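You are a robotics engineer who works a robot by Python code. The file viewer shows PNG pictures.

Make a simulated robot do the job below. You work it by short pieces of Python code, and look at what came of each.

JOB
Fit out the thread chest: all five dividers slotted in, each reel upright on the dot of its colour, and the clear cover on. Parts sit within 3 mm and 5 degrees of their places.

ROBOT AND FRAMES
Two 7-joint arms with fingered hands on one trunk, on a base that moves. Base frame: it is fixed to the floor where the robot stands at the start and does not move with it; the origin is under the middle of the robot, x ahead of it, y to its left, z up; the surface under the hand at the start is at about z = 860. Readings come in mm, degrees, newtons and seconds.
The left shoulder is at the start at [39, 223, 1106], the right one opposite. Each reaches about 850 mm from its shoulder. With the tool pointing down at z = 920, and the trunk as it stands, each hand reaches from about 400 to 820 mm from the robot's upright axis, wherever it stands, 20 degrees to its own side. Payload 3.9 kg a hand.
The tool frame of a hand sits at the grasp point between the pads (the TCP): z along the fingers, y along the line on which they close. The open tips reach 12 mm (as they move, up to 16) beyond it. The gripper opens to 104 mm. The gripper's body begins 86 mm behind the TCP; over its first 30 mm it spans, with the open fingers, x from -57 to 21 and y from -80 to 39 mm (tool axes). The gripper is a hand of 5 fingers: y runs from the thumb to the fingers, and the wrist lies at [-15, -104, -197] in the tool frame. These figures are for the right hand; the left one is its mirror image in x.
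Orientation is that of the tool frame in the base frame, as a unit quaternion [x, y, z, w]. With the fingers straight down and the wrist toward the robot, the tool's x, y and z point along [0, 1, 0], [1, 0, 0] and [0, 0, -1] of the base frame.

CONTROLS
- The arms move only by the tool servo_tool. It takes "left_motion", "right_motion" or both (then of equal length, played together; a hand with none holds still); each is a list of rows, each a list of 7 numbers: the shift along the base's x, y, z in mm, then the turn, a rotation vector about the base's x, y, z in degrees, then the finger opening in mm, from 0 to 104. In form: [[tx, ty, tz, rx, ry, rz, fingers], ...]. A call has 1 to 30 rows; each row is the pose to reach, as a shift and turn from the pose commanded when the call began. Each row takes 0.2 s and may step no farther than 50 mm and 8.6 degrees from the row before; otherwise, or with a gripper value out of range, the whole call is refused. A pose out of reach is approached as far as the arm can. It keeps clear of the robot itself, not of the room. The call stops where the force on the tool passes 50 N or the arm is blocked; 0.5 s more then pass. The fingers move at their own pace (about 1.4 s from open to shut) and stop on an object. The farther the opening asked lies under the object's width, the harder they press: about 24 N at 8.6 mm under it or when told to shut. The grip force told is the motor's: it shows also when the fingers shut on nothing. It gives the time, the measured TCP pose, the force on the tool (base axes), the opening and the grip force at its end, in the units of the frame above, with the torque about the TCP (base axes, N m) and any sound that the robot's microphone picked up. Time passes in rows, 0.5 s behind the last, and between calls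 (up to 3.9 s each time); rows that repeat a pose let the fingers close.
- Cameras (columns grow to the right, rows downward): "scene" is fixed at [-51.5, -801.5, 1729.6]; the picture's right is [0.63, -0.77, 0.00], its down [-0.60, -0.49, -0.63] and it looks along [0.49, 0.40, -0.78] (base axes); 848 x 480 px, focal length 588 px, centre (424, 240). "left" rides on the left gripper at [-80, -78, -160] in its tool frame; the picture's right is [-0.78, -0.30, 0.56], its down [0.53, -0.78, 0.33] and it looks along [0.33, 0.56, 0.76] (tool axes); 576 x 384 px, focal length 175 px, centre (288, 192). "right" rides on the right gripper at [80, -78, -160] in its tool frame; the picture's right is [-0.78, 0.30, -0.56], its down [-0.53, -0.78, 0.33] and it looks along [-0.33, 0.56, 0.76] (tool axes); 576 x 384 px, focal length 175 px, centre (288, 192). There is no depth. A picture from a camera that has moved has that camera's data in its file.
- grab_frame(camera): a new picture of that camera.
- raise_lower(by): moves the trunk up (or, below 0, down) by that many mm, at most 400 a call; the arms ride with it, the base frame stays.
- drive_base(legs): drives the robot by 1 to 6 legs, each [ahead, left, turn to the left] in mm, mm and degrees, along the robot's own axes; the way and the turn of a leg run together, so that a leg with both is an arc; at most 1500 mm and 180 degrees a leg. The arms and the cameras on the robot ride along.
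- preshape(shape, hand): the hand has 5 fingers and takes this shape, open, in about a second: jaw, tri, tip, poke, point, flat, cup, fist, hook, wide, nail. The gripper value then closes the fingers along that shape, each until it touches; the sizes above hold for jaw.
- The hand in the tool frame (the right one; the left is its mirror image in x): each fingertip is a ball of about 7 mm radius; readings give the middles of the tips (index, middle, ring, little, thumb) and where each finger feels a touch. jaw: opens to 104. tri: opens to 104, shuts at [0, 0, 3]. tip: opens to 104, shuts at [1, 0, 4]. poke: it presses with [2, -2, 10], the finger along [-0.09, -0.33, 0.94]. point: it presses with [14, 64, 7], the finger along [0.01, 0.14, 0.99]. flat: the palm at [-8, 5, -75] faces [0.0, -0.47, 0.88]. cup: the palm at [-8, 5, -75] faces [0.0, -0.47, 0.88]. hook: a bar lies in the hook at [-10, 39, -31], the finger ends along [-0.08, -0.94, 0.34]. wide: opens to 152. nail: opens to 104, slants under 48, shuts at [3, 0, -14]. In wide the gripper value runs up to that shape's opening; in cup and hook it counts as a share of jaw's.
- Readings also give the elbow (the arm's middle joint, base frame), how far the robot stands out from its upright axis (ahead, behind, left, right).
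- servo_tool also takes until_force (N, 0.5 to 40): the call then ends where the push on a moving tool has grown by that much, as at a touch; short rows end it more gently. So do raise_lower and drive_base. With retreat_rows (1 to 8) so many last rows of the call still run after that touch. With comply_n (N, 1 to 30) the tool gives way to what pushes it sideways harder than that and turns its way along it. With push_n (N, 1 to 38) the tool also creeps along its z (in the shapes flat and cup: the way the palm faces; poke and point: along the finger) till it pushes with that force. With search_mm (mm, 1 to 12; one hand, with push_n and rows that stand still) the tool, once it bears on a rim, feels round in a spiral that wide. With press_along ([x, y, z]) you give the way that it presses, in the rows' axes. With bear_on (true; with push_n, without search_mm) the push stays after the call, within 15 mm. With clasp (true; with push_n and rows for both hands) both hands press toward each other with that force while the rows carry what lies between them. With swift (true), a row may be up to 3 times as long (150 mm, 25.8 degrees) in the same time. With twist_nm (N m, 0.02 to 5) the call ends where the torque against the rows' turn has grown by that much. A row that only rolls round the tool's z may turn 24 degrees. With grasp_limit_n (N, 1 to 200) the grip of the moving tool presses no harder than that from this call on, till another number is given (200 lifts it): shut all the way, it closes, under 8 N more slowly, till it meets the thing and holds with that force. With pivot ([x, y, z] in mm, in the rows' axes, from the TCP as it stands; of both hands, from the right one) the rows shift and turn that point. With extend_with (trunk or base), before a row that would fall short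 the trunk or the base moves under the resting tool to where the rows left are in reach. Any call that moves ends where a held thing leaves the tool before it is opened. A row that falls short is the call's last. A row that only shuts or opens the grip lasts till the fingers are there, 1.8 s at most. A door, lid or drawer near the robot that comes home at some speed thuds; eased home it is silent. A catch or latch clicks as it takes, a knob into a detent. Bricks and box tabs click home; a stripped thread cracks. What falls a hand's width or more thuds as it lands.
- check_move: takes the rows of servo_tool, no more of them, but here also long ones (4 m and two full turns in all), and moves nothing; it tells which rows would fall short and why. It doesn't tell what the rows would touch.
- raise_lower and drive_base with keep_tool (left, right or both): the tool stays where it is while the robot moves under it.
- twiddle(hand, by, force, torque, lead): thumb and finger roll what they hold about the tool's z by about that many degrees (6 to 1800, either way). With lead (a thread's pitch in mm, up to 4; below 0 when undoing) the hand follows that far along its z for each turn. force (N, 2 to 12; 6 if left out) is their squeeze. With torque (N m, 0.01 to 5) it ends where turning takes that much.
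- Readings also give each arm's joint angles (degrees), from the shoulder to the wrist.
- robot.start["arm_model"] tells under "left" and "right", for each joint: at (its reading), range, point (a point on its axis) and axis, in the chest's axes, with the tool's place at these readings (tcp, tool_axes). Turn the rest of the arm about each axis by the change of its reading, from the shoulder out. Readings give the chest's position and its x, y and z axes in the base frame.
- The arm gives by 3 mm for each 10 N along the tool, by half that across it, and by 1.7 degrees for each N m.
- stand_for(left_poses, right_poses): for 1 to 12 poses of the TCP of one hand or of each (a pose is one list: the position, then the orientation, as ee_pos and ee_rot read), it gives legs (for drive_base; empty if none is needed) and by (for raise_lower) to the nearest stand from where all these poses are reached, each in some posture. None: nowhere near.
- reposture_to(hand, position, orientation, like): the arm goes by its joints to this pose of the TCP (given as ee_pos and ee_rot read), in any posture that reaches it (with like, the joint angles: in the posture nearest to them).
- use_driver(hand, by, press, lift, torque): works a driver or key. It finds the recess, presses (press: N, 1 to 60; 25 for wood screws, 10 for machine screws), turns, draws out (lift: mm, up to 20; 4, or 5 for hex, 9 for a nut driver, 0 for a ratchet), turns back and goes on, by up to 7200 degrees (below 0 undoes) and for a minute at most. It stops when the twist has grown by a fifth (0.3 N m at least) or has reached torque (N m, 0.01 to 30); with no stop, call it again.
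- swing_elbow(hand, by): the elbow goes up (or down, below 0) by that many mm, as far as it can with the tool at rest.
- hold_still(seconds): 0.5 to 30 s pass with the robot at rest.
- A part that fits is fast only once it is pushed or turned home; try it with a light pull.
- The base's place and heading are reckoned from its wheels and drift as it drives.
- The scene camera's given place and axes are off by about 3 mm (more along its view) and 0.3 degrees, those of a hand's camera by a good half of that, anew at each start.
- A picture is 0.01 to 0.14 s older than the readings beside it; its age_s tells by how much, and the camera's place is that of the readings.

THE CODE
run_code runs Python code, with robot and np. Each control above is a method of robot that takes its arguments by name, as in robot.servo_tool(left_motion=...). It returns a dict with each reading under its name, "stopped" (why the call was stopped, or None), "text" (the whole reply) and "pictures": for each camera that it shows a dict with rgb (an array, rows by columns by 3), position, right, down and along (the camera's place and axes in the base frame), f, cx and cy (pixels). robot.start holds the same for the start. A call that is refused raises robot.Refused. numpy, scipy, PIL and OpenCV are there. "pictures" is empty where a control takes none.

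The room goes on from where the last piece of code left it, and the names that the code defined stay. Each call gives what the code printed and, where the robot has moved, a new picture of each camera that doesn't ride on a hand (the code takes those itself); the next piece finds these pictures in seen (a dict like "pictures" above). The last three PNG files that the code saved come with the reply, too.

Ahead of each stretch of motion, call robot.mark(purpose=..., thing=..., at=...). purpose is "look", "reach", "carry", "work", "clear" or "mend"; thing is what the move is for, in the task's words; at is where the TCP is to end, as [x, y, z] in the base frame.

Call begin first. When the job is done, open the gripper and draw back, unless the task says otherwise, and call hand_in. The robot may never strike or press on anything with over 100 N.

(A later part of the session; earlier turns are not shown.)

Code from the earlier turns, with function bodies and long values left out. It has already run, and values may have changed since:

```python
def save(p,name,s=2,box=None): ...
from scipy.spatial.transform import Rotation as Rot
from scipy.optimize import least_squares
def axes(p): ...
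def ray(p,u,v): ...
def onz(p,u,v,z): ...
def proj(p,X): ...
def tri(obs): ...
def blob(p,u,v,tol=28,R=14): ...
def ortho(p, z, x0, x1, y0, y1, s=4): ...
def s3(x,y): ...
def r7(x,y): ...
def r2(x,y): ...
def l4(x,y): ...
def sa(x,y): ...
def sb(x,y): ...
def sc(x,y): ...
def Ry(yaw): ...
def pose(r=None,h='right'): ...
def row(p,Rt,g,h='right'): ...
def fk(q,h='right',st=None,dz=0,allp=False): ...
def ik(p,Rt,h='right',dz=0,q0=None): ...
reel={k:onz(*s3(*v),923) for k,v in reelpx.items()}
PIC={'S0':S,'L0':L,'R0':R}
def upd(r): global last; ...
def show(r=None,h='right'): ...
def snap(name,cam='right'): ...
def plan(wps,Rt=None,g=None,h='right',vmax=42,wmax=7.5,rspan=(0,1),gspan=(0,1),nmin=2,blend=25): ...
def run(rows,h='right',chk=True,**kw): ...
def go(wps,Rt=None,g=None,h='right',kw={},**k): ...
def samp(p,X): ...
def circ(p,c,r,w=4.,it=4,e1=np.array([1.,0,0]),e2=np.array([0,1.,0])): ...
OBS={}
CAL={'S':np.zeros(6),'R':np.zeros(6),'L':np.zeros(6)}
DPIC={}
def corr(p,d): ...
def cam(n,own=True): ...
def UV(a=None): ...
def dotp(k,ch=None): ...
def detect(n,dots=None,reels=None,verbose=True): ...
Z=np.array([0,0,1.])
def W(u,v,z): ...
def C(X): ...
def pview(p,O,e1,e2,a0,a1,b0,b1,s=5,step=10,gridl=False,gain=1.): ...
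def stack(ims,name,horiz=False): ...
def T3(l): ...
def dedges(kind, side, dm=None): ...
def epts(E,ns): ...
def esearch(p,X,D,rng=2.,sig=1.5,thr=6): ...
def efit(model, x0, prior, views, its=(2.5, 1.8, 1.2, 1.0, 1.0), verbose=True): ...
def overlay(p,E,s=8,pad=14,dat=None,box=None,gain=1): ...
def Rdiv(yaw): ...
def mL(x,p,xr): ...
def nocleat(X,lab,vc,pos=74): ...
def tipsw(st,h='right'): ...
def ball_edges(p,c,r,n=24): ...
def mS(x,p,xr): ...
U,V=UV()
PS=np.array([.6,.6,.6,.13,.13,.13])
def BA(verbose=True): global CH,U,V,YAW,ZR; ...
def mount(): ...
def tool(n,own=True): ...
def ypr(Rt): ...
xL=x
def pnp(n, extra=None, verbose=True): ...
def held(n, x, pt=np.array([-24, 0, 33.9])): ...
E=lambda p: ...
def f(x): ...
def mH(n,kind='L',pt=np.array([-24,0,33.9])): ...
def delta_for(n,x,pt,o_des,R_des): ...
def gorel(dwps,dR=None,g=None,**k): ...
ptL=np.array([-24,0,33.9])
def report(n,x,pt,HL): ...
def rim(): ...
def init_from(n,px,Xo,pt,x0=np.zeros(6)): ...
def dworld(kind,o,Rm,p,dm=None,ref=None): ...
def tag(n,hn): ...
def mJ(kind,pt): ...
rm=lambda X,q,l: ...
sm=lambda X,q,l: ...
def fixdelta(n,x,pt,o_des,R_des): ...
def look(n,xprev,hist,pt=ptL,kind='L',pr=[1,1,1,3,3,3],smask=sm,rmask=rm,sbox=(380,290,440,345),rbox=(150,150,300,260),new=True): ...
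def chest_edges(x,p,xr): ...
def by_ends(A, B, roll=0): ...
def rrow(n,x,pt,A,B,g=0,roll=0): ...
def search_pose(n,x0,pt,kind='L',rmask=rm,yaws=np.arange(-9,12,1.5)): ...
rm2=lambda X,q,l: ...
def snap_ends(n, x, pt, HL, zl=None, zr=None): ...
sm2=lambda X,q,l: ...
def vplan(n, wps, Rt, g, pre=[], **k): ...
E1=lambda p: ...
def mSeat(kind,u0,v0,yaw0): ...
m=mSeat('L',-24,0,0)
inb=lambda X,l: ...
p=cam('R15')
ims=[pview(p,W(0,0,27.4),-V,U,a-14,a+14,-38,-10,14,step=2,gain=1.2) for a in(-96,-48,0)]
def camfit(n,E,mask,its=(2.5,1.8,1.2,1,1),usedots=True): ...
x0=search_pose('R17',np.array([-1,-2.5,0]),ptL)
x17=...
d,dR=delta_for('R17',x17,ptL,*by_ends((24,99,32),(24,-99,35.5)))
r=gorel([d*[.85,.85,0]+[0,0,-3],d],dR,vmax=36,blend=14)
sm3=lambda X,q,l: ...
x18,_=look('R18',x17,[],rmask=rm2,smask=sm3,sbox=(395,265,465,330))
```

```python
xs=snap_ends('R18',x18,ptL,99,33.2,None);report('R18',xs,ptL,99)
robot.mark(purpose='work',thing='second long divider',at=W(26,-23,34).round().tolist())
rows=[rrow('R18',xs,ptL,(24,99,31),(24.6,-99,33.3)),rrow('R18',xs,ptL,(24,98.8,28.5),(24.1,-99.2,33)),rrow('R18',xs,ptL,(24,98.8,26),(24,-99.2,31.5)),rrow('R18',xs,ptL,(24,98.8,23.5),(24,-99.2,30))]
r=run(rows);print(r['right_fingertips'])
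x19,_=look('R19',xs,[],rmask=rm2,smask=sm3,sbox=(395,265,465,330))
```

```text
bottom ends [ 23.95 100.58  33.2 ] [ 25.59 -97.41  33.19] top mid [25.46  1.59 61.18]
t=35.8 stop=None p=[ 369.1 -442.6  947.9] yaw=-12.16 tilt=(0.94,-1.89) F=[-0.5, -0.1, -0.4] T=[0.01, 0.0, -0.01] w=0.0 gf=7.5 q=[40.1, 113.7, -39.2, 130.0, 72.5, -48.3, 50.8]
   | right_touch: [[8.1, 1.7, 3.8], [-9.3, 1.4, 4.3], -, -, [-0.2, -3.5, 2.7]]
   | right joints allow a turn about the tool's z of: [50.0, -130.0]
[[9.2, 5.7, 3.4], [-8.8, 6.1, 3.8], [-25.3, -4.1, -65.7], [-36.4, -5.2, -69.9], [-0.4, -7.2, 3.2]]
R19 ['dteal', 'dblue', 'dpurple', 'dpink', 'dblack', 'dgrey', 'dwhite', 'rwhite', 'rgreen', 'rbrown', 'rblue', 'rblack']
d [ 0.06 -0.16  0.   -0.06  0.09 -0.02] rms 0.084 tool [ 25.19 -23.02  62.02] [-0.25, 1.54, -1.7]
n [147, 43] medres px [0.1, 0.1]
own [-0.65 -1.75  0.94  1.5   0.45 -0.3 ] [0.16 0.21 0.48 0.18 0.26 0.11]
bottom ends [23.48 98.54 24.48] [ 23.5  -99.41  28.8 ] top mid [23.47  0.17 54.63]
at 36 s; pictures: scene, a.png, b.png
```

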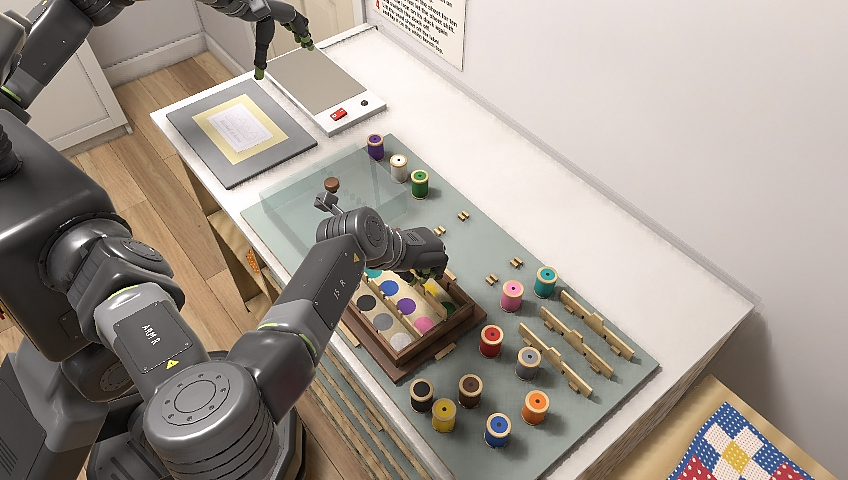

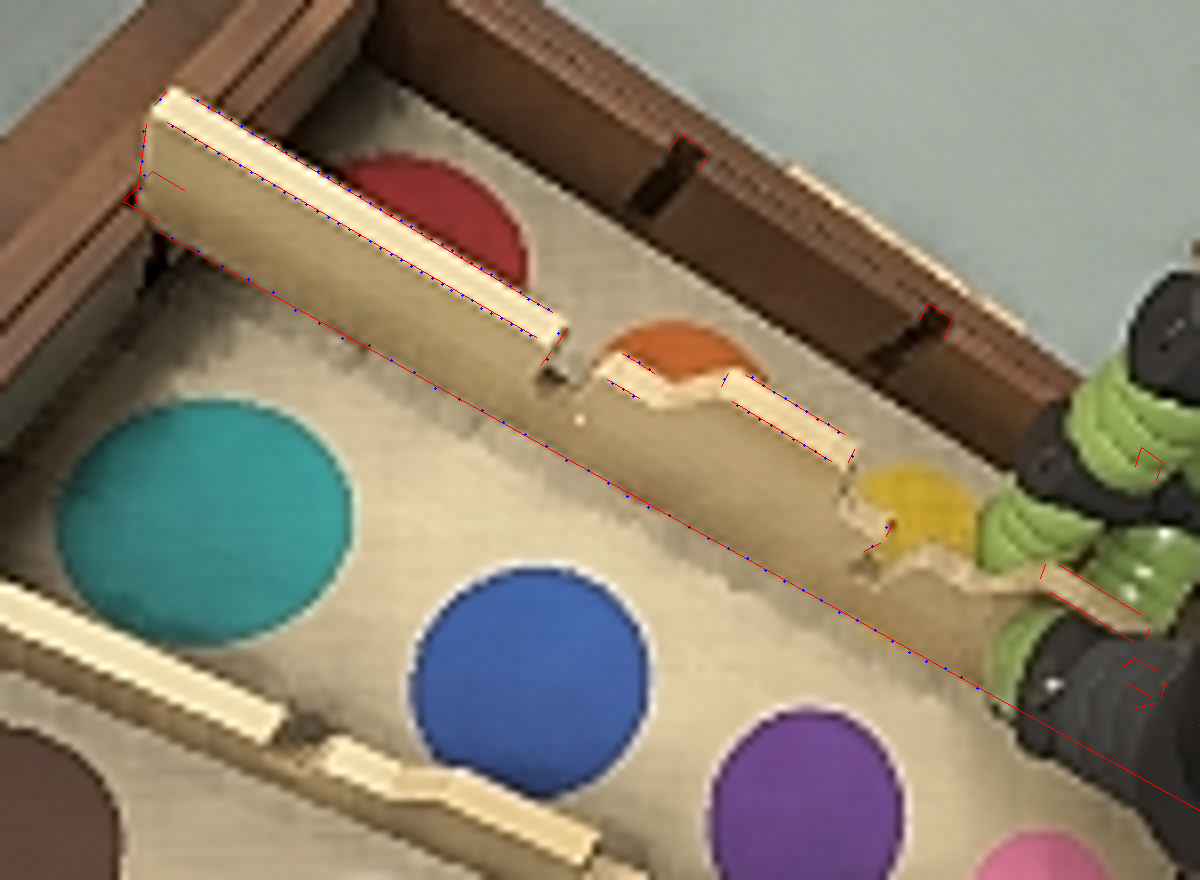

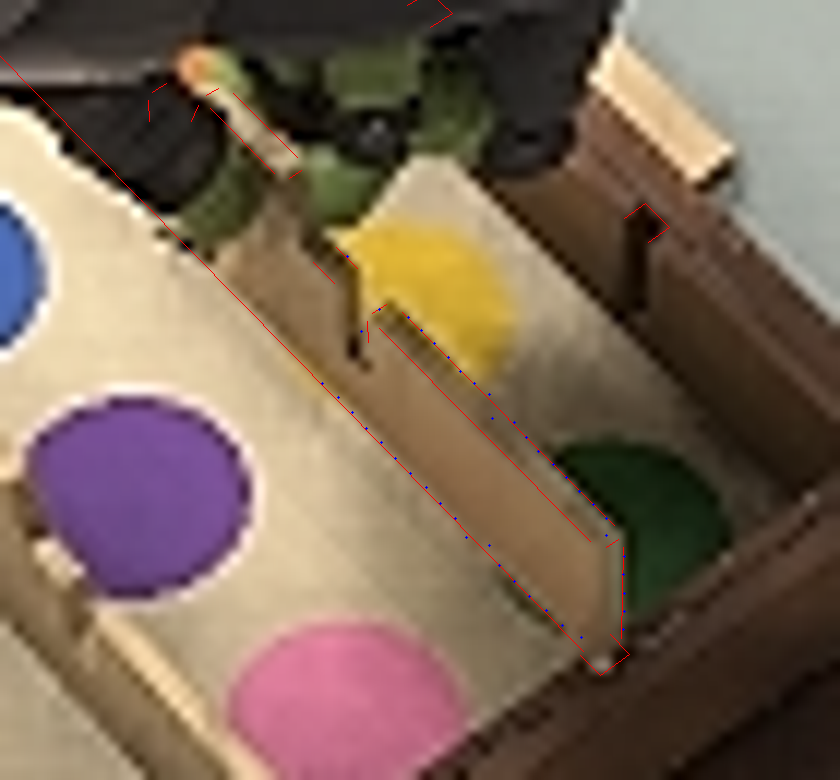

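```python
rows=[rrow('R19',x19,ptL,(23.9,98.9,24.3),(24.0,-99.0,28.3)),rrow('R19',x19,ptL,(24,99,23.3),(24,-99,26)),rrow('R19',x19,ptL,(24,99,21),(24,-99,23))]
for z in(18,14,10,6,2,-1,-3):rows.append(rrow('R19',x19,ptL,(24,99.2,z),(24,-98.8,z)))
r=run(rows,until_force=3);print(r['right_fingertips'])
snap('R20');snap('S20','scene');pnp('R20')
m=mSeat('L',24,0,0)
for views in([(cam('R20'),lambda X,q,l:(q[:,0]<274)&inb(X,l))],[(cam('S20'),lambda X,q,l:(C(X)[:,1]<-40)&inb(X,l)&(l!='bot'))]):
    x,sd_,dat=efit(m,np.zeros(6),[1,1,.4,2,1,.3],views,its=(1.5,1.2,1,1))
    with np.printoptions(precision=2):print(x,sd_)
p=cam('R20');overlay(p,m(np.zeros(6),p,0)+rim(),8,box=(150,150,300,260)).save('a.png')
p=cam('S20');overlay(p,m(np.zeros(6),p,0)+rim(),12,box=(395,265,465,330)).save('b.png')
```

```text
t=37.7 stop=stopped in row 7 (right hand): the force on the tool changed by as much as was asked; the commanded pose now lies on the row's line, as far along as the tool got p=[ 371.3 -442.3  936.1] yaw=-12.01 tilt=(1.19,-1.10) F=[0.9, 3.0, 1.3] T=[0.0, 0.03, -0.02] w=0.0 gf=7.8 q=[39.9, 113.1, -41.1, 129.8, 70.9, -46.6, 51.6]
   | right_touch: [[8.4, 0.7, 4.3], [-8.3, 1.1, 4.5], -, -, [0.9, -2.6, 2.6]]
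   | right joints allow a turn about the tool's z of: [50.0, -130.0]
   | stopped in row 7 (right hand): the force on the tool changed by as much as was asked; the commanded pose now lies on the row's line, as far along as the tool got
[[9.2, 5.7, 3.4], [-8.8, 6.1, 3.8], [-25.3, -4.1, -65.7], [-36.4, -5.2, -69.9], [0.8, -8.0, 3.1]]
R20 ['dteal', 'dblue', 'dpurple', 'dpink', 'dblack', 'dgrey', 'dwhite', 'rgreen', 'rbrown']
d [ 0.5  -0.21 -0.13  0.03  0.12 -0.05] rms 0.094 tool [ 26.04 -22.11  51.35] [-0.2, 1.43, -0.9]
n [107] medres px [0.24]
[-0.33 -0.16  1.28  2.63  0.37 -0.03] [0.32 0.24 0.19 0.35 0.8  0.29]
n [29] medres px [0.34]
[-0.37  0.22 -0.11 -2.41  0.06 -0.03] [1.13 0.75 0.37 2.62 0.96 0.29]
at 38 s; pictures: scene, a.png, b.png
```

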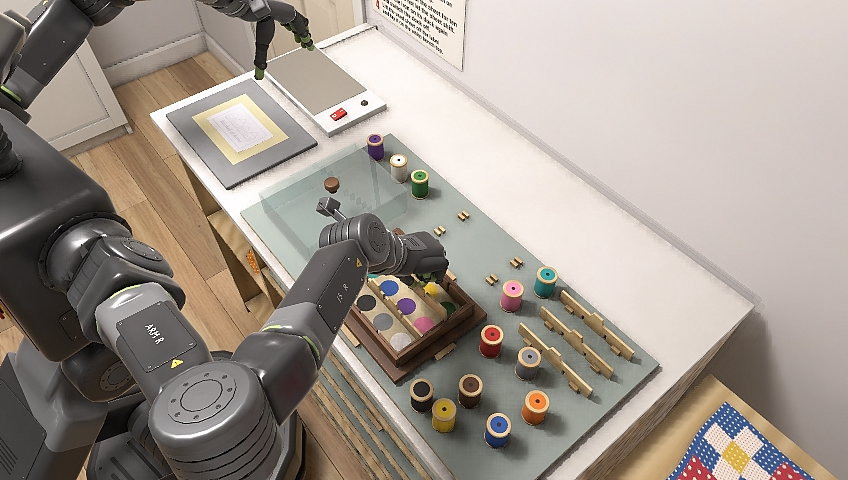

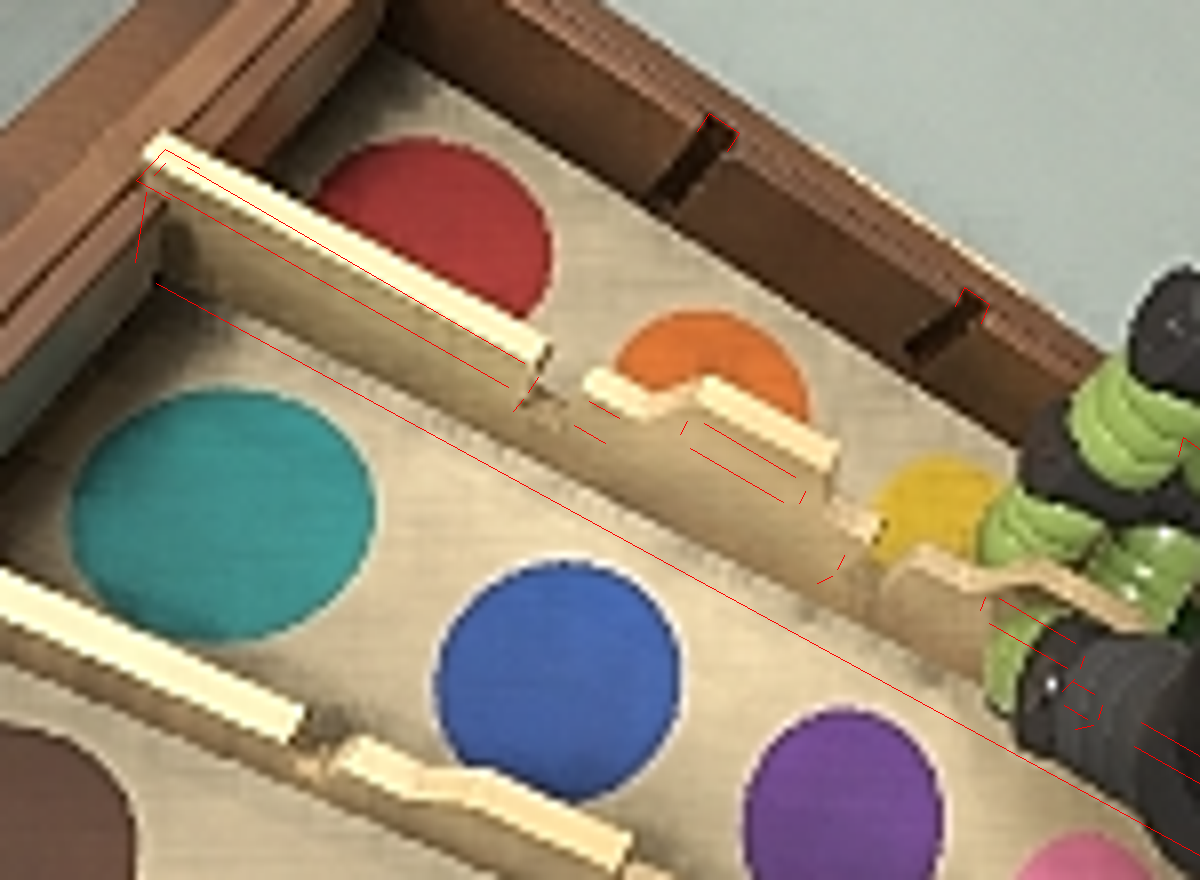

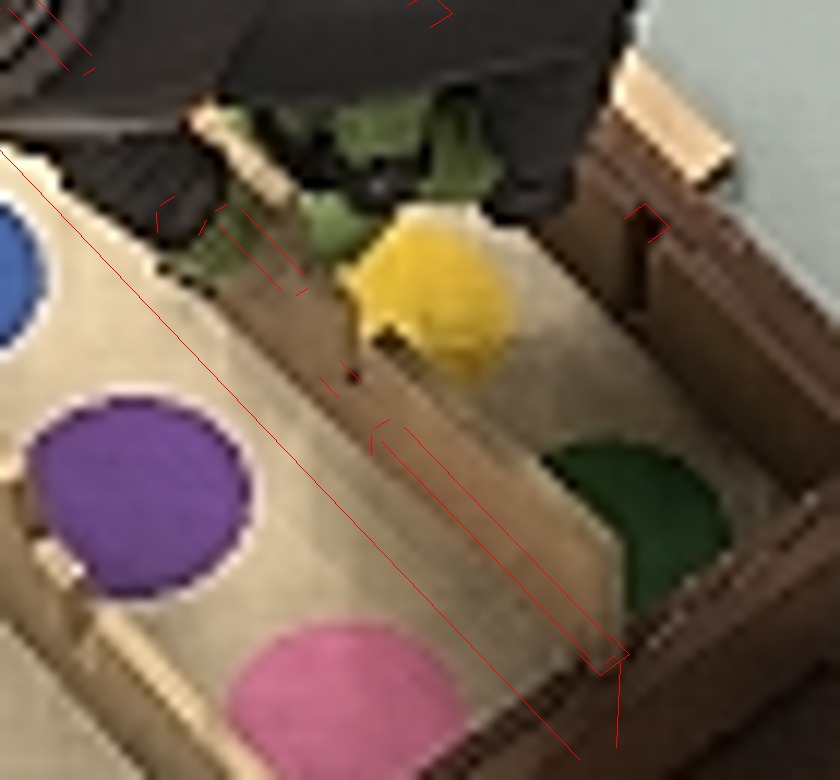

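```python
x0=x19.copy();x0[4]=-6.;
def f(y):
    o,Rm=held('R20',y,ptL);p=cam('R20')
    px=np.array([(152,141),(546,354),(704,385),(835,452)])/8+[150,150]
    return np.r_[(proj(p,o+np.array([[99,0,28],[50.6,0,28],[33,0,40],[15,0,40.]])@Rm.T)-px).ravel(),(C(o+Rm@[-99,0,0])-[24,-99,27.4])*[1,.3,1],(y[3]-1.5)]
x0=least_squares(f,x0).x;print(x0)
x20,_=look('R20',x0,[],rmask=rm2,smask=sm3,sbox=(420,290,455,325),new=False)
p=cam('S20');p2=cam('S19')
stack([pview(cam(n),W(0,0,27.4),-V,U,84,112,10,38,18,step=2,gain=1.8) for n in('S0','S19','S20')],'c.png',True)
```

```text
[ 0.6 -2.1 -1.8  1.6 -5.3 -0.4]
R20 ['dteal', 'dblue', 'dpurple', 'dpink', 'dblack', 'dgrey', 'dwhite', 'rgreen', 'rbrown']
d [ 0.5  -0.21 -0.13  0.03  0.12 -0.05] rms 0.094 tool [ 26.04 -22.11  51.35] [-0.2, 1.43, -0.9]
n [138, 42] medres px [0.09, 0.13]
own [ 0.24 -2.16 -0.63  1.76 -4.58 -0.57] [0.19 0.33 0.75 0.19 0.38 0.16]
bottom ends [23.02 97.35  6.45] [ 24.07 -99.74  25.33] top mid [23.71  1.47 43.76]
at 38 s; pictures: a.png, b.png, c.png
```

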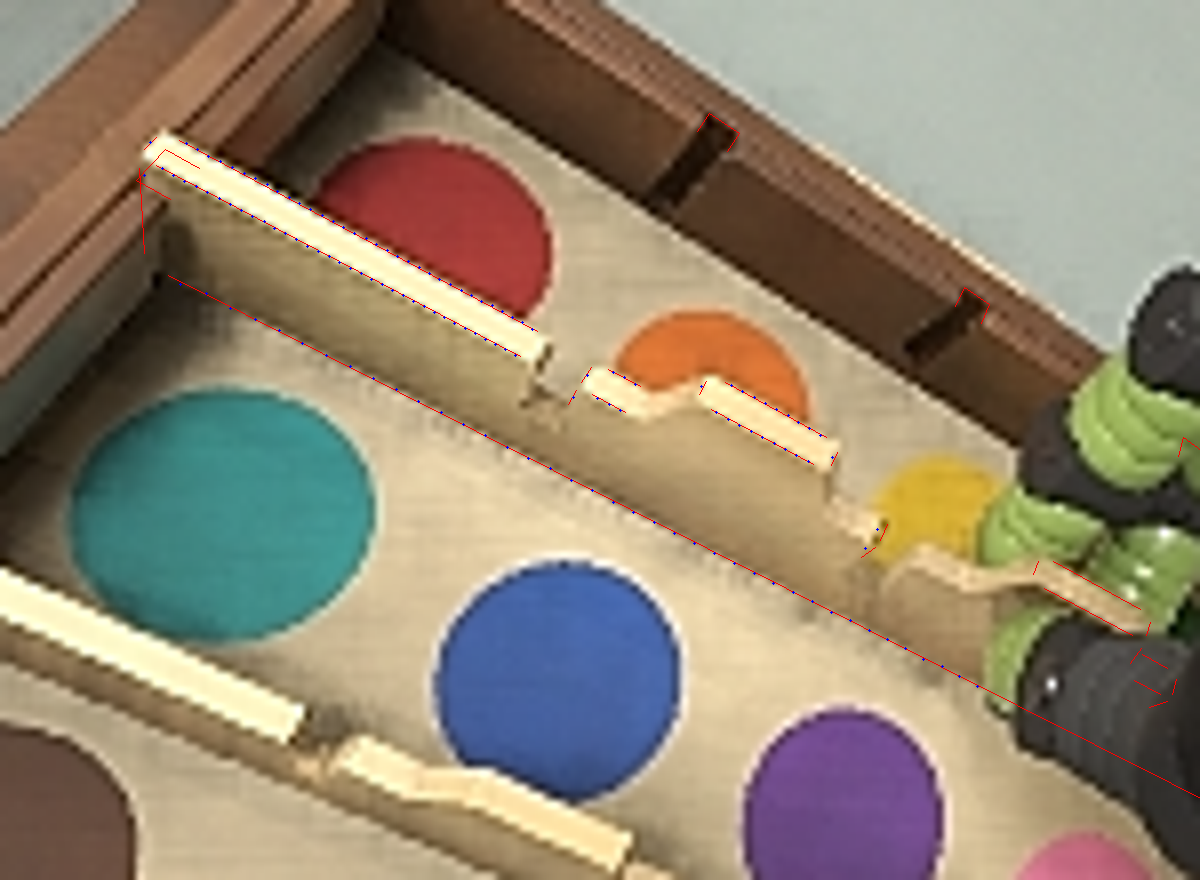

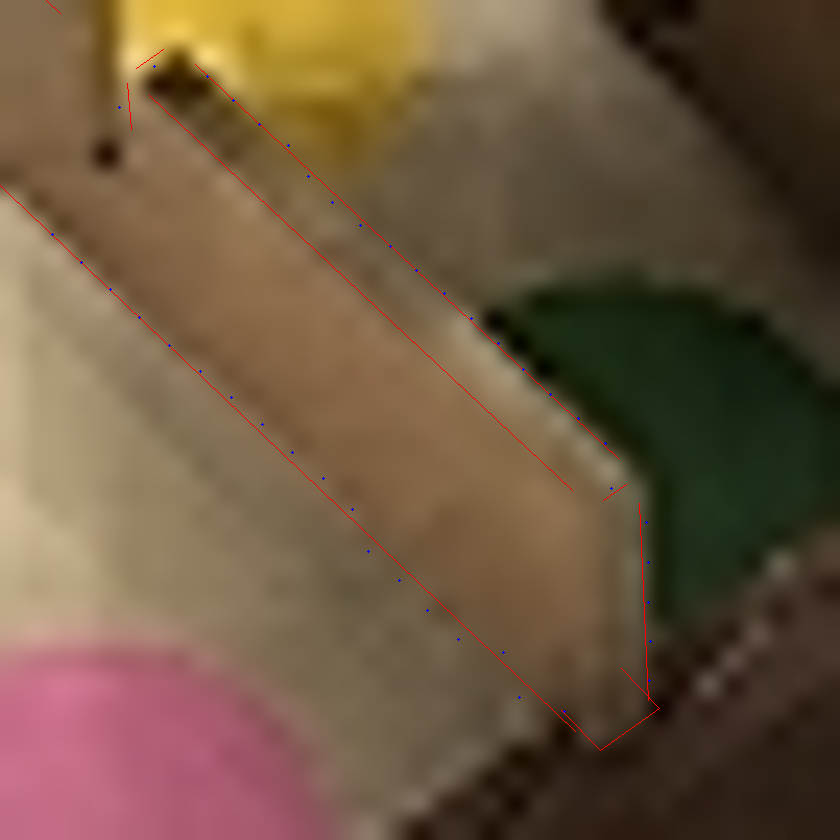

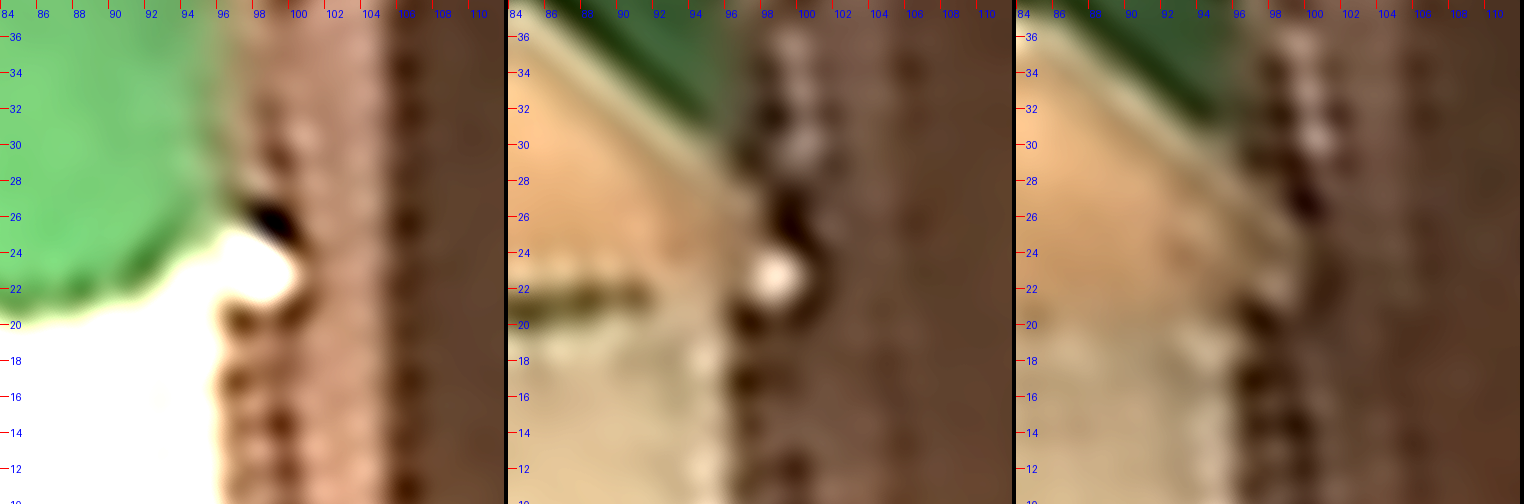

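```python
robot.mark(purpose='mend',thing='second long divider',at=W(26,-22,59).round().tolist())
rows=[rrow('R20',x20,ptL,(23.4,98.2,12),(24.07,-99.3,26)),rrow('R20',x20,ptL,(23.8,98.9,18),(24.07,-98.9,26.3)),rrow('R20',x20,ptL,(24,99.1,22.5),(24.07,-98.8,26.3))]
print(np.array(rows))
r=run(rows+rows[-1:]);print(r['right_fingertips'])
x21,_=look('R21',x20,[],rmask=rm2,smask=sm3,sbox=(420,290,455,325))
stack([pview(cam(n),W(0,0,27.4),-V,U,84,112,10,38,18,step=2,gain=1.8) for n in('S19','S20','S21')],'c.png',True)
```

```text
[[-0.1 -0.2  2.6  1.3 -0.6 -0.1  0. ]
 [-0.  -0.7  5.1  2.9 -1.  -0.2  0. ]
 [-0.1 -1.3  6.8  4.2 -1.2 -0.3  0. ]]
t=38.6 stop=None p=[ 370.5 -444.3  942.5] yaw=-12.89 tilt=(2.29,3.00) F=[-0.5, 2.6, -0.1] T=[0.0, -0.02, 0.01] w=0.0 gf=7.6 q=[41.7, 115.2, -43.5, 128.2, 76.6, -42.0, 48.9]
   | right_touch: [[9.1, 0.7, 4.1], [-9.3, 0.9, 4.4], -, -, [1.0, -2.6, 3.4]]
   | right joints allow a turn about the tool's z of: [60.0, -140.0]
[[9.2, 5.7, 3.4], [-8.8, 6.1, 3.8], [-25.3, -4.1, -65.7], [-36.4, -5.2, -69.9], [0.8, -8.0, 3.1]]
R21 ['dteal', 'dblue', 'dpurple', 'dpink', 'dblack', 'dgrey', 'dwhite', 'rwhite', 'rgreen', 'rbrown']
d [-0.48  0.16  0.39 -0.06  0.01  0.03] rms 0.129 tool [ 26.4  -24.47  58.43] [-1.08, 1.76, 3.3]
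n [142, 41] medres px [0.1, 0.1]
own [ 0.02 -2.42 -1.02  2.16 -3.78 -1.02] [0.2  0.23 0.52 0.18 0.29 0.12]
bottom ends [23.71 98.26 24.5 ] [ 23.69 -99.73  26.07] top mid [23.91 -0.51 53.28]
at 39 s; pictures: scene, a.png, b.png, c.png
```

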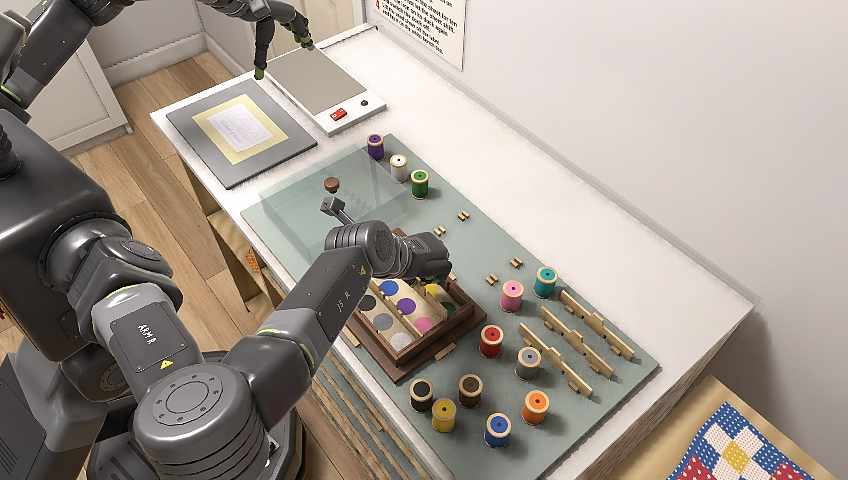

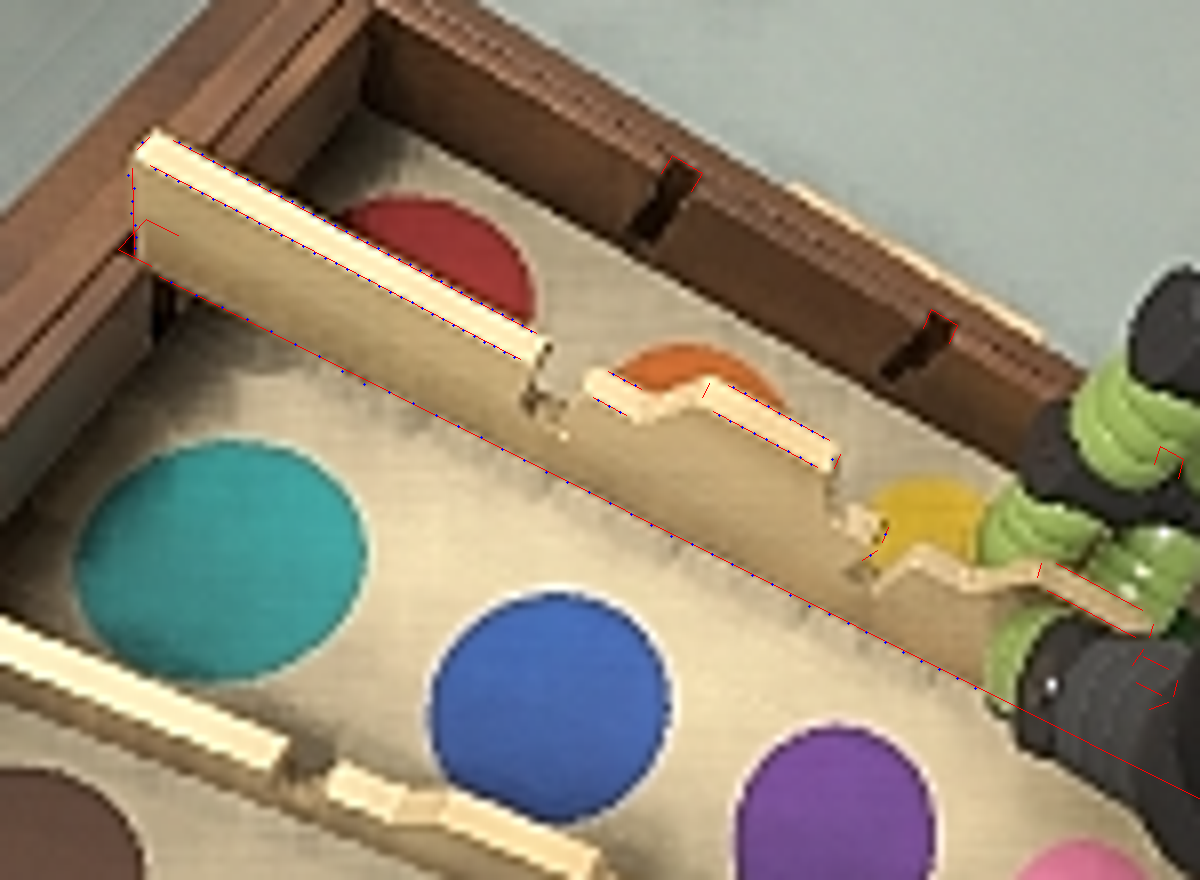

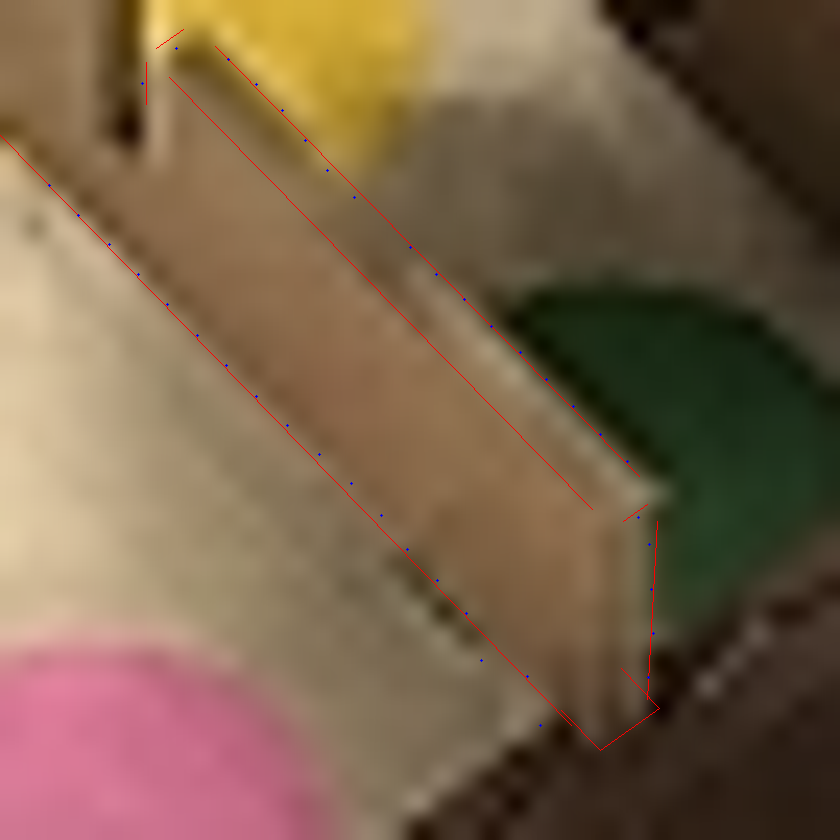

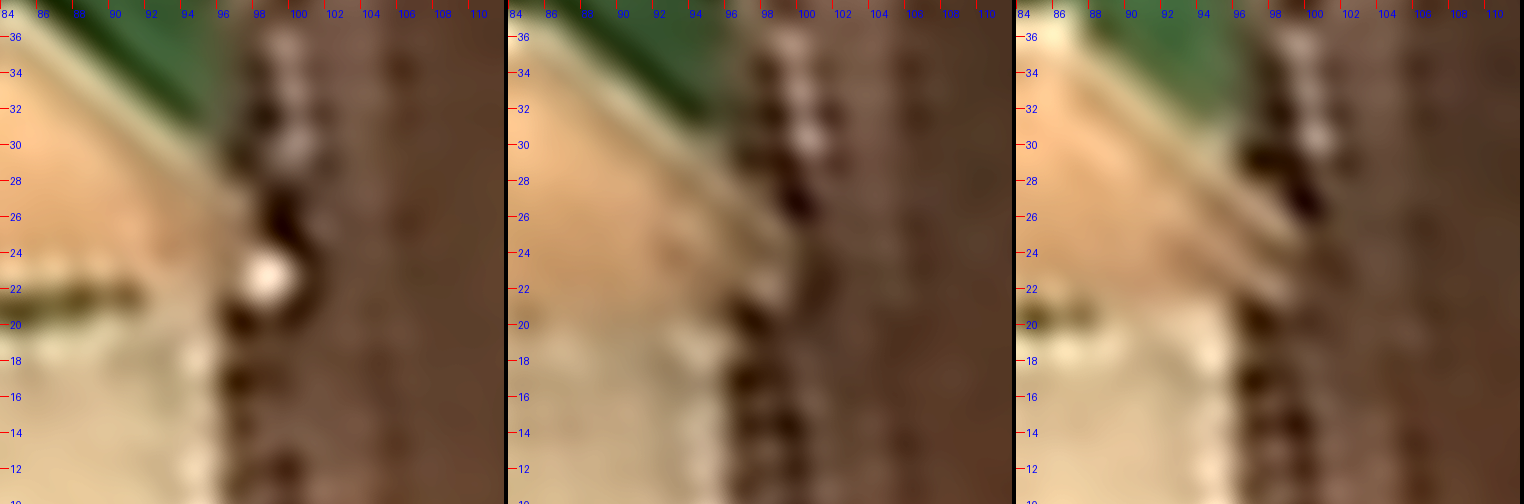

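```python
robot.mark(purpose='work',thing='second long divider',at=W(26,-22,34).round().tolist())
rows=[rrow('R21',x21,ptL,(24,100,24.5),(24,-98,26)),rrow('R21',x21,ptL,(24,100.2,23),(24,-97.8,23.5)),rrow('R21',x21,ptL,(24,100.2,20),(24,-97.8,20))]
for z in(16,12,8,4,1,-1.5,-3):rows.append(rrow('R21',x21,ptL,(24,100.2,z),(24,-97.8,z)))
r=run(rows,until_force=3);print(r['right_fingertips'])
snap('R22');snap('S22','scene');pnp('R22')
def seatcheck(n,kind,u0,v0,yaw0,rmask,smask,rbox=(150,150,300,260),sbox=(395,265,465,330)):
    m=mSeat(kind,u0,v0,yaw0);sn='S'+n[1:]
    x,sd_,dat=efit(m,np.zeros(6),[1,1,.4,2,1,.3],[(cam(n),rmask)]+([(cam(sn),smask)] if smask else []),its=(2,1.5,1.2,1,1))
    with np.printoptions(precision=2):print('du dv yaw roll dz pitch',x,sd_)
    p=cam(n);overlay(p,m(np.zeros(6),p,0)+rim(),int(1250/(rbox[2]-rbox[0])),box=rbox).save('a.png')
    p=cam(sn);overlay(p,m(np.zeros(6),p,0)+rim(),int(850/(sbox[2]-sbox[0])),box=sbox).save('b.png')
    return x
seatcheck('R22','L',24,0,0,lambda X,q,l:(q[:,0]<274)&inb(X,l),lambda X,q,l:(C(X)[:,1]<-40)&inb(X,l)&(l!='bot'));
```

```text
t=40.8 stop=stopped in row 8 (right hand): the force on the tool changed by as much as was asked; the commanded pose now lies on the row's line, as far along as the tool got p=[ 369.6 -442.9  924.4] yaw=-12.92 tilt=(3.03,3.73) F=[-1.0, -0.6, 0.3] T=[-0.01, 0.01, -0.06] w=0.0 gf=8.3 q=[41.6, 114.2, -47.3, 128.9, 71.1, -39.1, 52.7]
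   | right_touch: [[9.1, 0.8, 3.8], [-8.9, 0.7, 4.7], -, -, [-0.9, -2.8, 3.2]]
   | right joints allow a turn about the tool's z of: [70.0, -10.0]
   | stopped in row 8 (right hand): the force on the tool changed by as much as was asked; the commanded pose now lies on the row's line, as far along as the tool got
[[9.2, 5.7, 3.4], [-8.8, 6.1, 3.8], [-25.3, -4.1, -65.7], [-36.4, -5.2, -69.9], [-1.9, -7.3, 2.9]]
R22 ['dteal', 'dblue', 'dpurple', 'dblack', 'dgrey', 'dwhite', 'rwhite', 'rgreen']
d [ 0.53 -0.19 -0.44 -0.03  0.1   0.02] rms 0.057 tool [ 25.8  -23.11  38.18] [-1.12, 2.36, 4.1]
n [103, 37] medres px [0.35, 0.2]
du dv yaw roll dz pitch [ 2.79  0.72  0.46 -3.59 -1.02  0.35] [0.51 0.92 0.53 0.4  1.31 1.15]
at 41 s; pictures: scene, a.png, b.png
```

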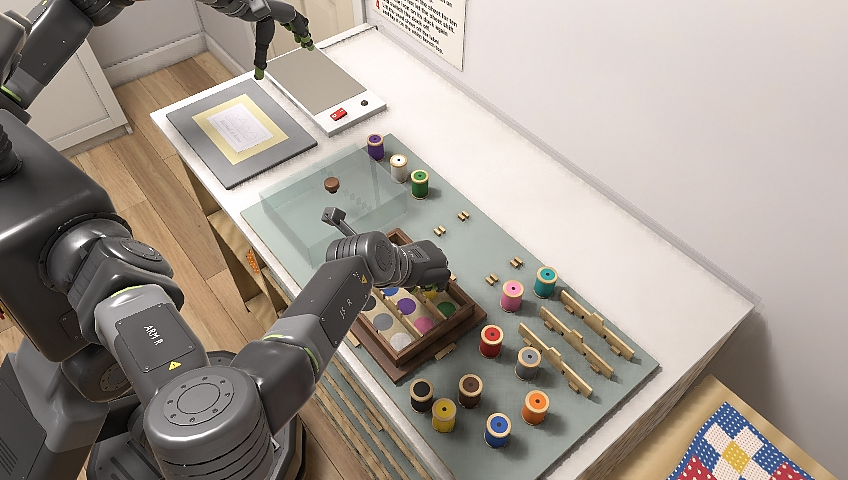

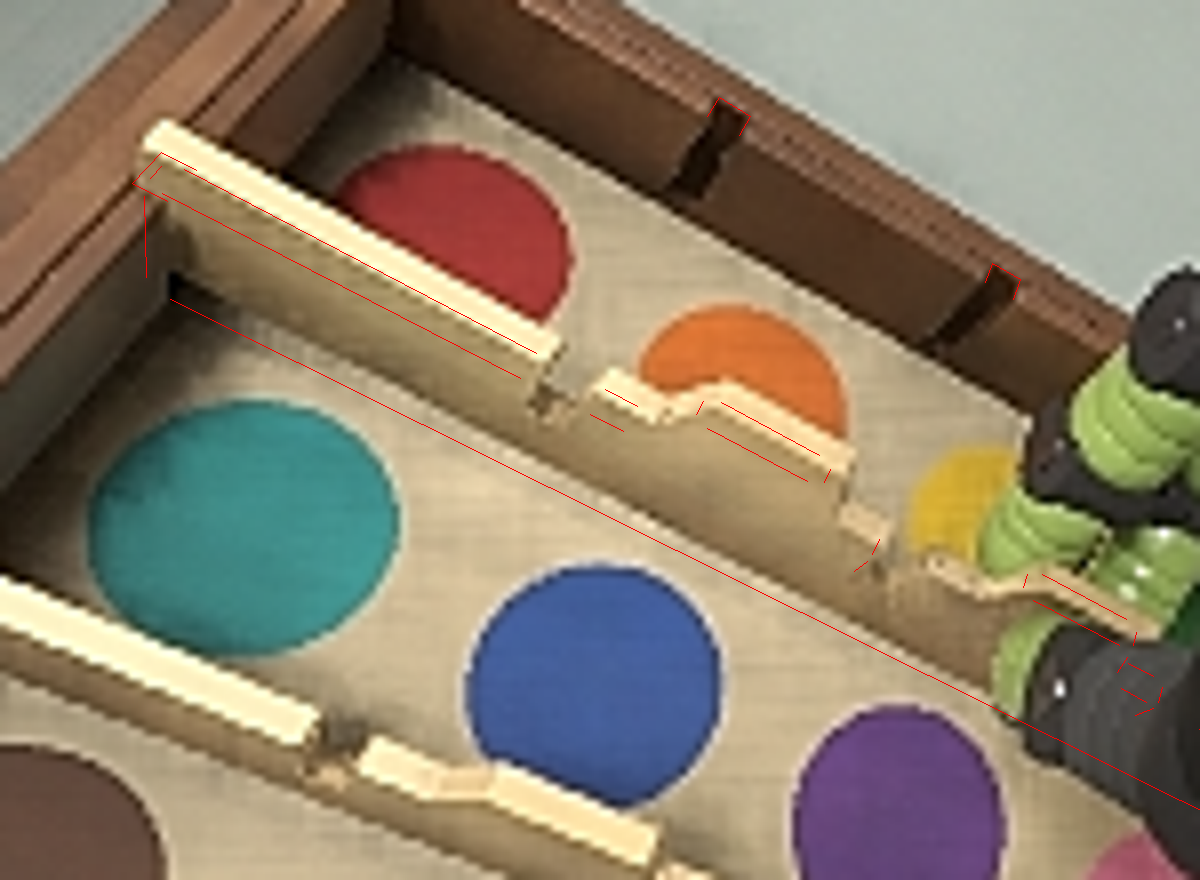

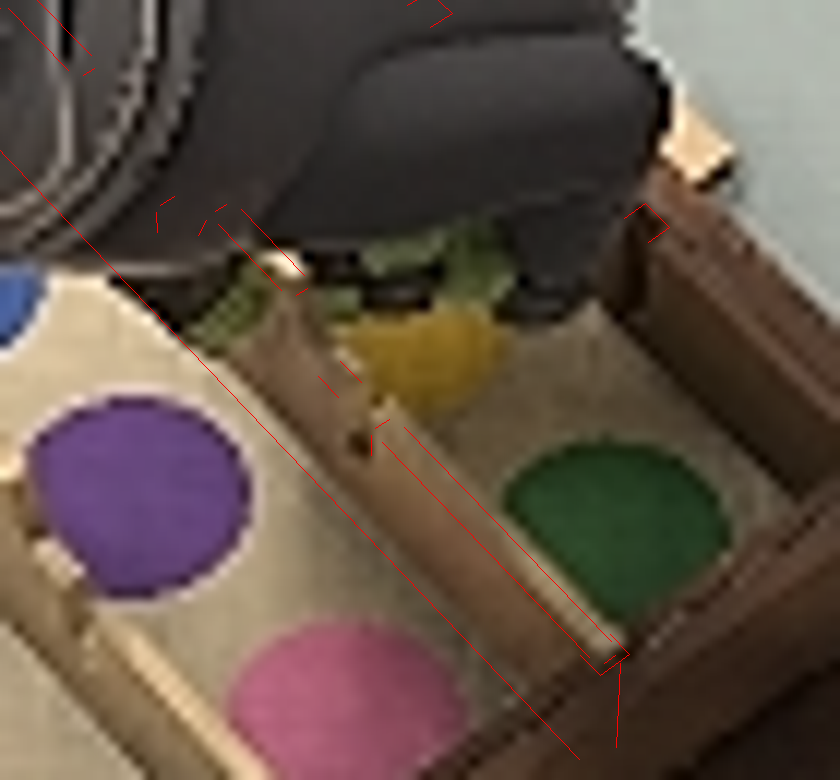

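```python
d=-.4*V-.3*U
r=run([[*(d-3*Z),0,0,0,0],[*(d-6*Z),0,0,0,0],[*(d-8*Z),0,0,0,0],[*(d-9.5*Z),0,0,0,0]],until_force=3);print(r['right_fingertips'])
snap('R23');snap('S23','scene');pnp('R23')
seatcheck('R23','L',24,0,0,lambda X,q,l:(q[:,0]<274)&inb(X,l),lambda X,q,l:(C(X)[:,1]<-40)&inb(X,l)&(l!='bot'));
```

```text
t=42.2 stop=stopped in row 4 (right hand): the force on the tool changed by as much as was asked; the commanded pose now lies on the row's line, as far along as the tool got p=[ 370.4 -441.7  917.6] yaw=-12.92 tilt=(3.08,3.48) F=[0.0, -0.9, 3.3] T=[-0.03, -0.01, 0.02] w=0.0 gf=7.7 q=[41.5, 113.7, -48.2, 128.9, 69.5, -38.6, 53.7]
   | right_touch: [[9.0, 1.0, 4.1], [-8.3, 0.5, 4.1], -, -, [0.0, -2.7, 4.4]]
   | right joints allow a turn about the tool's z of: [70.0, -10.0]
   | stopped in row 4 (right hand): the force on the tool changed by as much as was asked; the commanded pose now lies on the row's line, as far along as the tool got
[[9.2, 5.7, 3.4], [-8.5, 6.5, 3.3], [-25.3, -4.1, -65.7], [-36.4, -5.2, -69.9], [0.2, -8.6, 2.8]]
R23 ['dteal', 'dblue', 'dpurple', 'dblack', 'dgrey', 'dwhite', 'rwhite', 'rgreen', 'rteal']
d [ 0.4   0.31 -0.63 -0.07  0.06  0.09] rms 0.04 tool [ 25.64 -22.46  32.54] [-1.08, 2.34, 4.1]
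n [133, 35] medres px [0.1, 0.1]
du dv yaw roll dz pitch [-0.19  0.97  0.08 -0.65 -0.11 -0.17] [0.22 0.21 0.14 0.18 0.54 0.3 ]
at 42 s; pictures: scene, a.png, b.png
```

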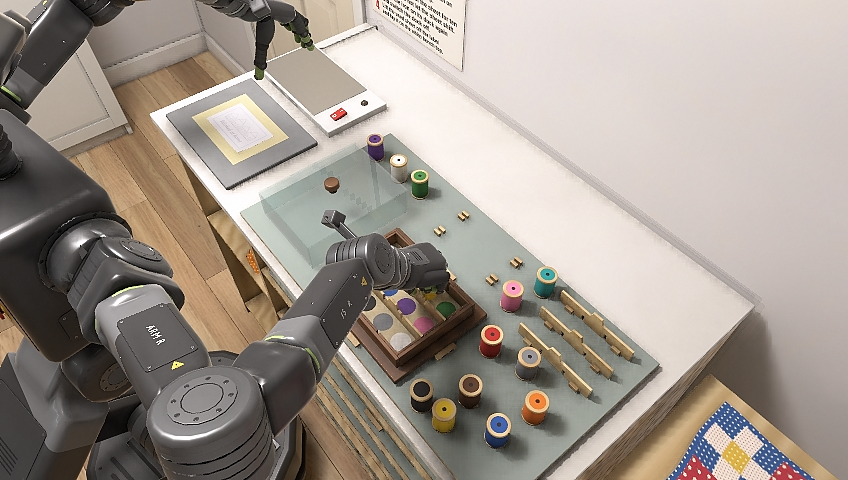

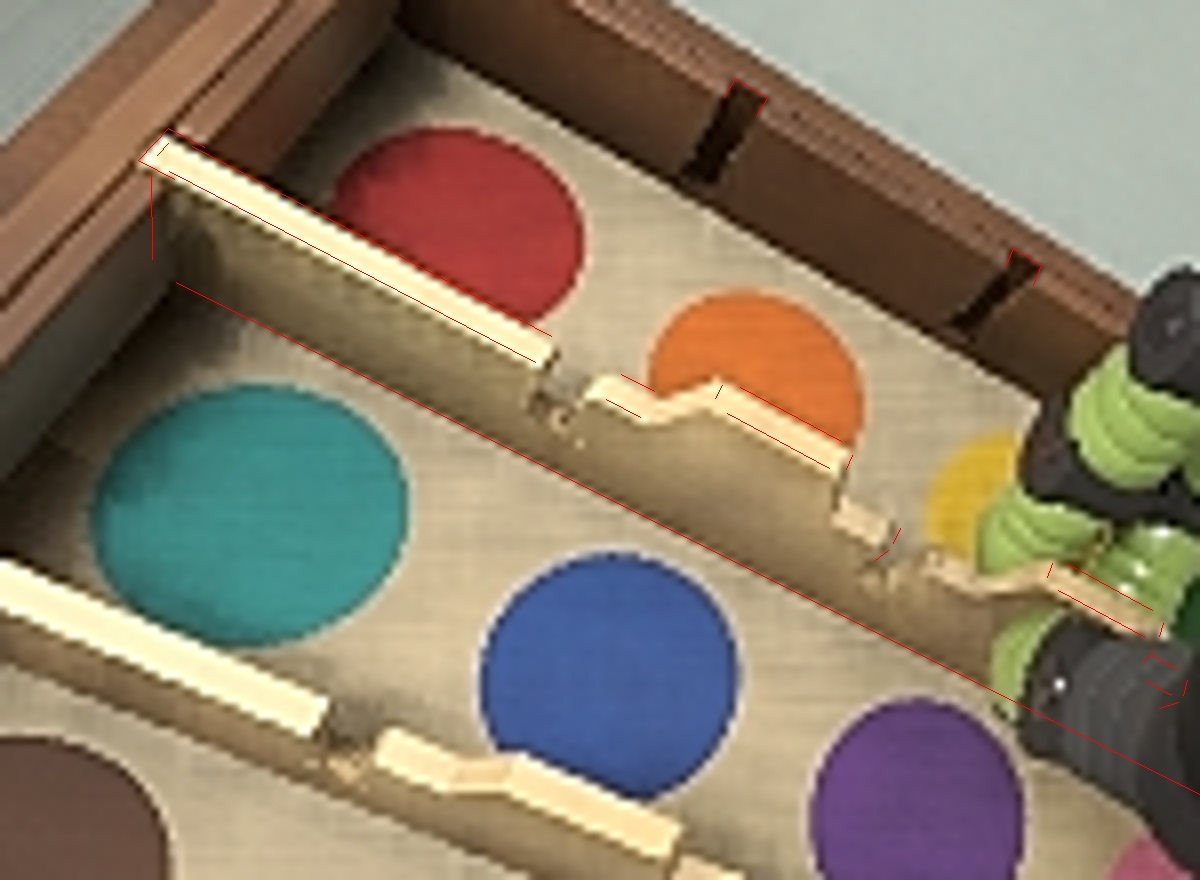

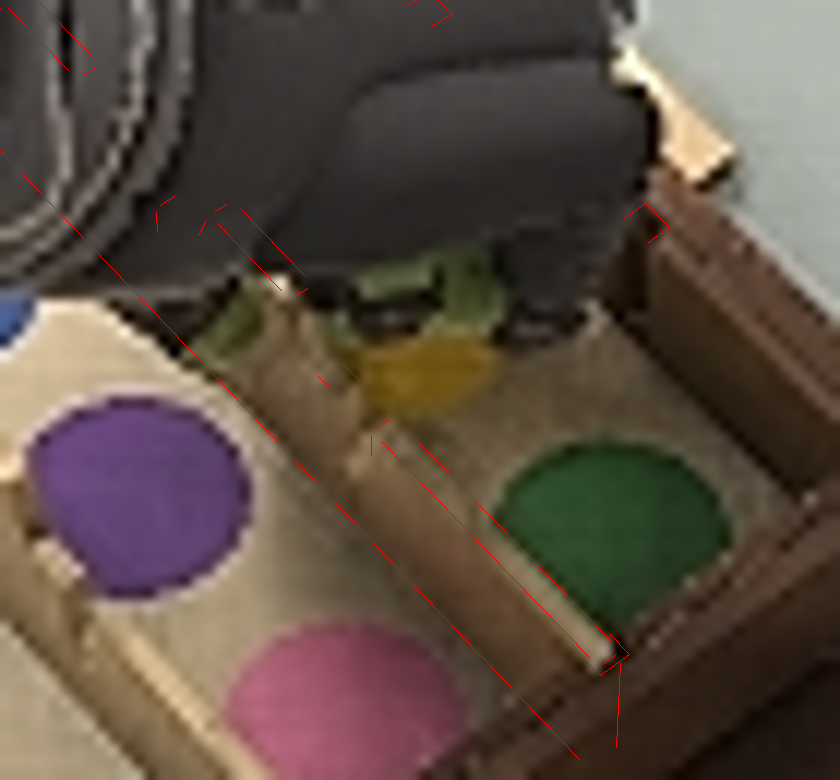

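```python
ims=[]
for n in('2','16','17'):
    tp,tR=tool('R'+n);M=tR.as_matrix()
    ims.append(pview(cam('S'+n),tp,M[:,1],-M[:,2],-70,50,-20,80,4,step=10,gridl=True,gain=2))
stack(ims,'a.png',True)
ims=[]
for n in('2','17'):
    tp,tR=tool('R'+n);M=tR.as_matrix()
    ims.append(pview(cam('R'+n),tp,M[:,1],-M[:,2],-70,50,-20,80,6,step=10,gridl=True,gain=1.6))
stack(ims,'b.png',True)
print({k:C(v)[:2] for k,v in reel.items()})
```

```text
{'purple': array([184.7, 315.6]), 'white': array([184.8, 235.3]), 'green': array([189.9, 174.5]), 'teal': array([ 210.4, -143.8]), 'pink': array([ 145.7, -127.9]), 'red': array([  59.6, -169.2]), 'grey': array([  77.1, -233.4]), 'yellow': array([ -77.8, -215. ]), 'brown': array([ -23. , -211.1]), 'blue': array([ -32.4, -280.9]), 'orange': array([  34.7, -290.7]), 'black': array([ -83.8, -170.9])}
at 42 s; pictures: a.png, b.png
```

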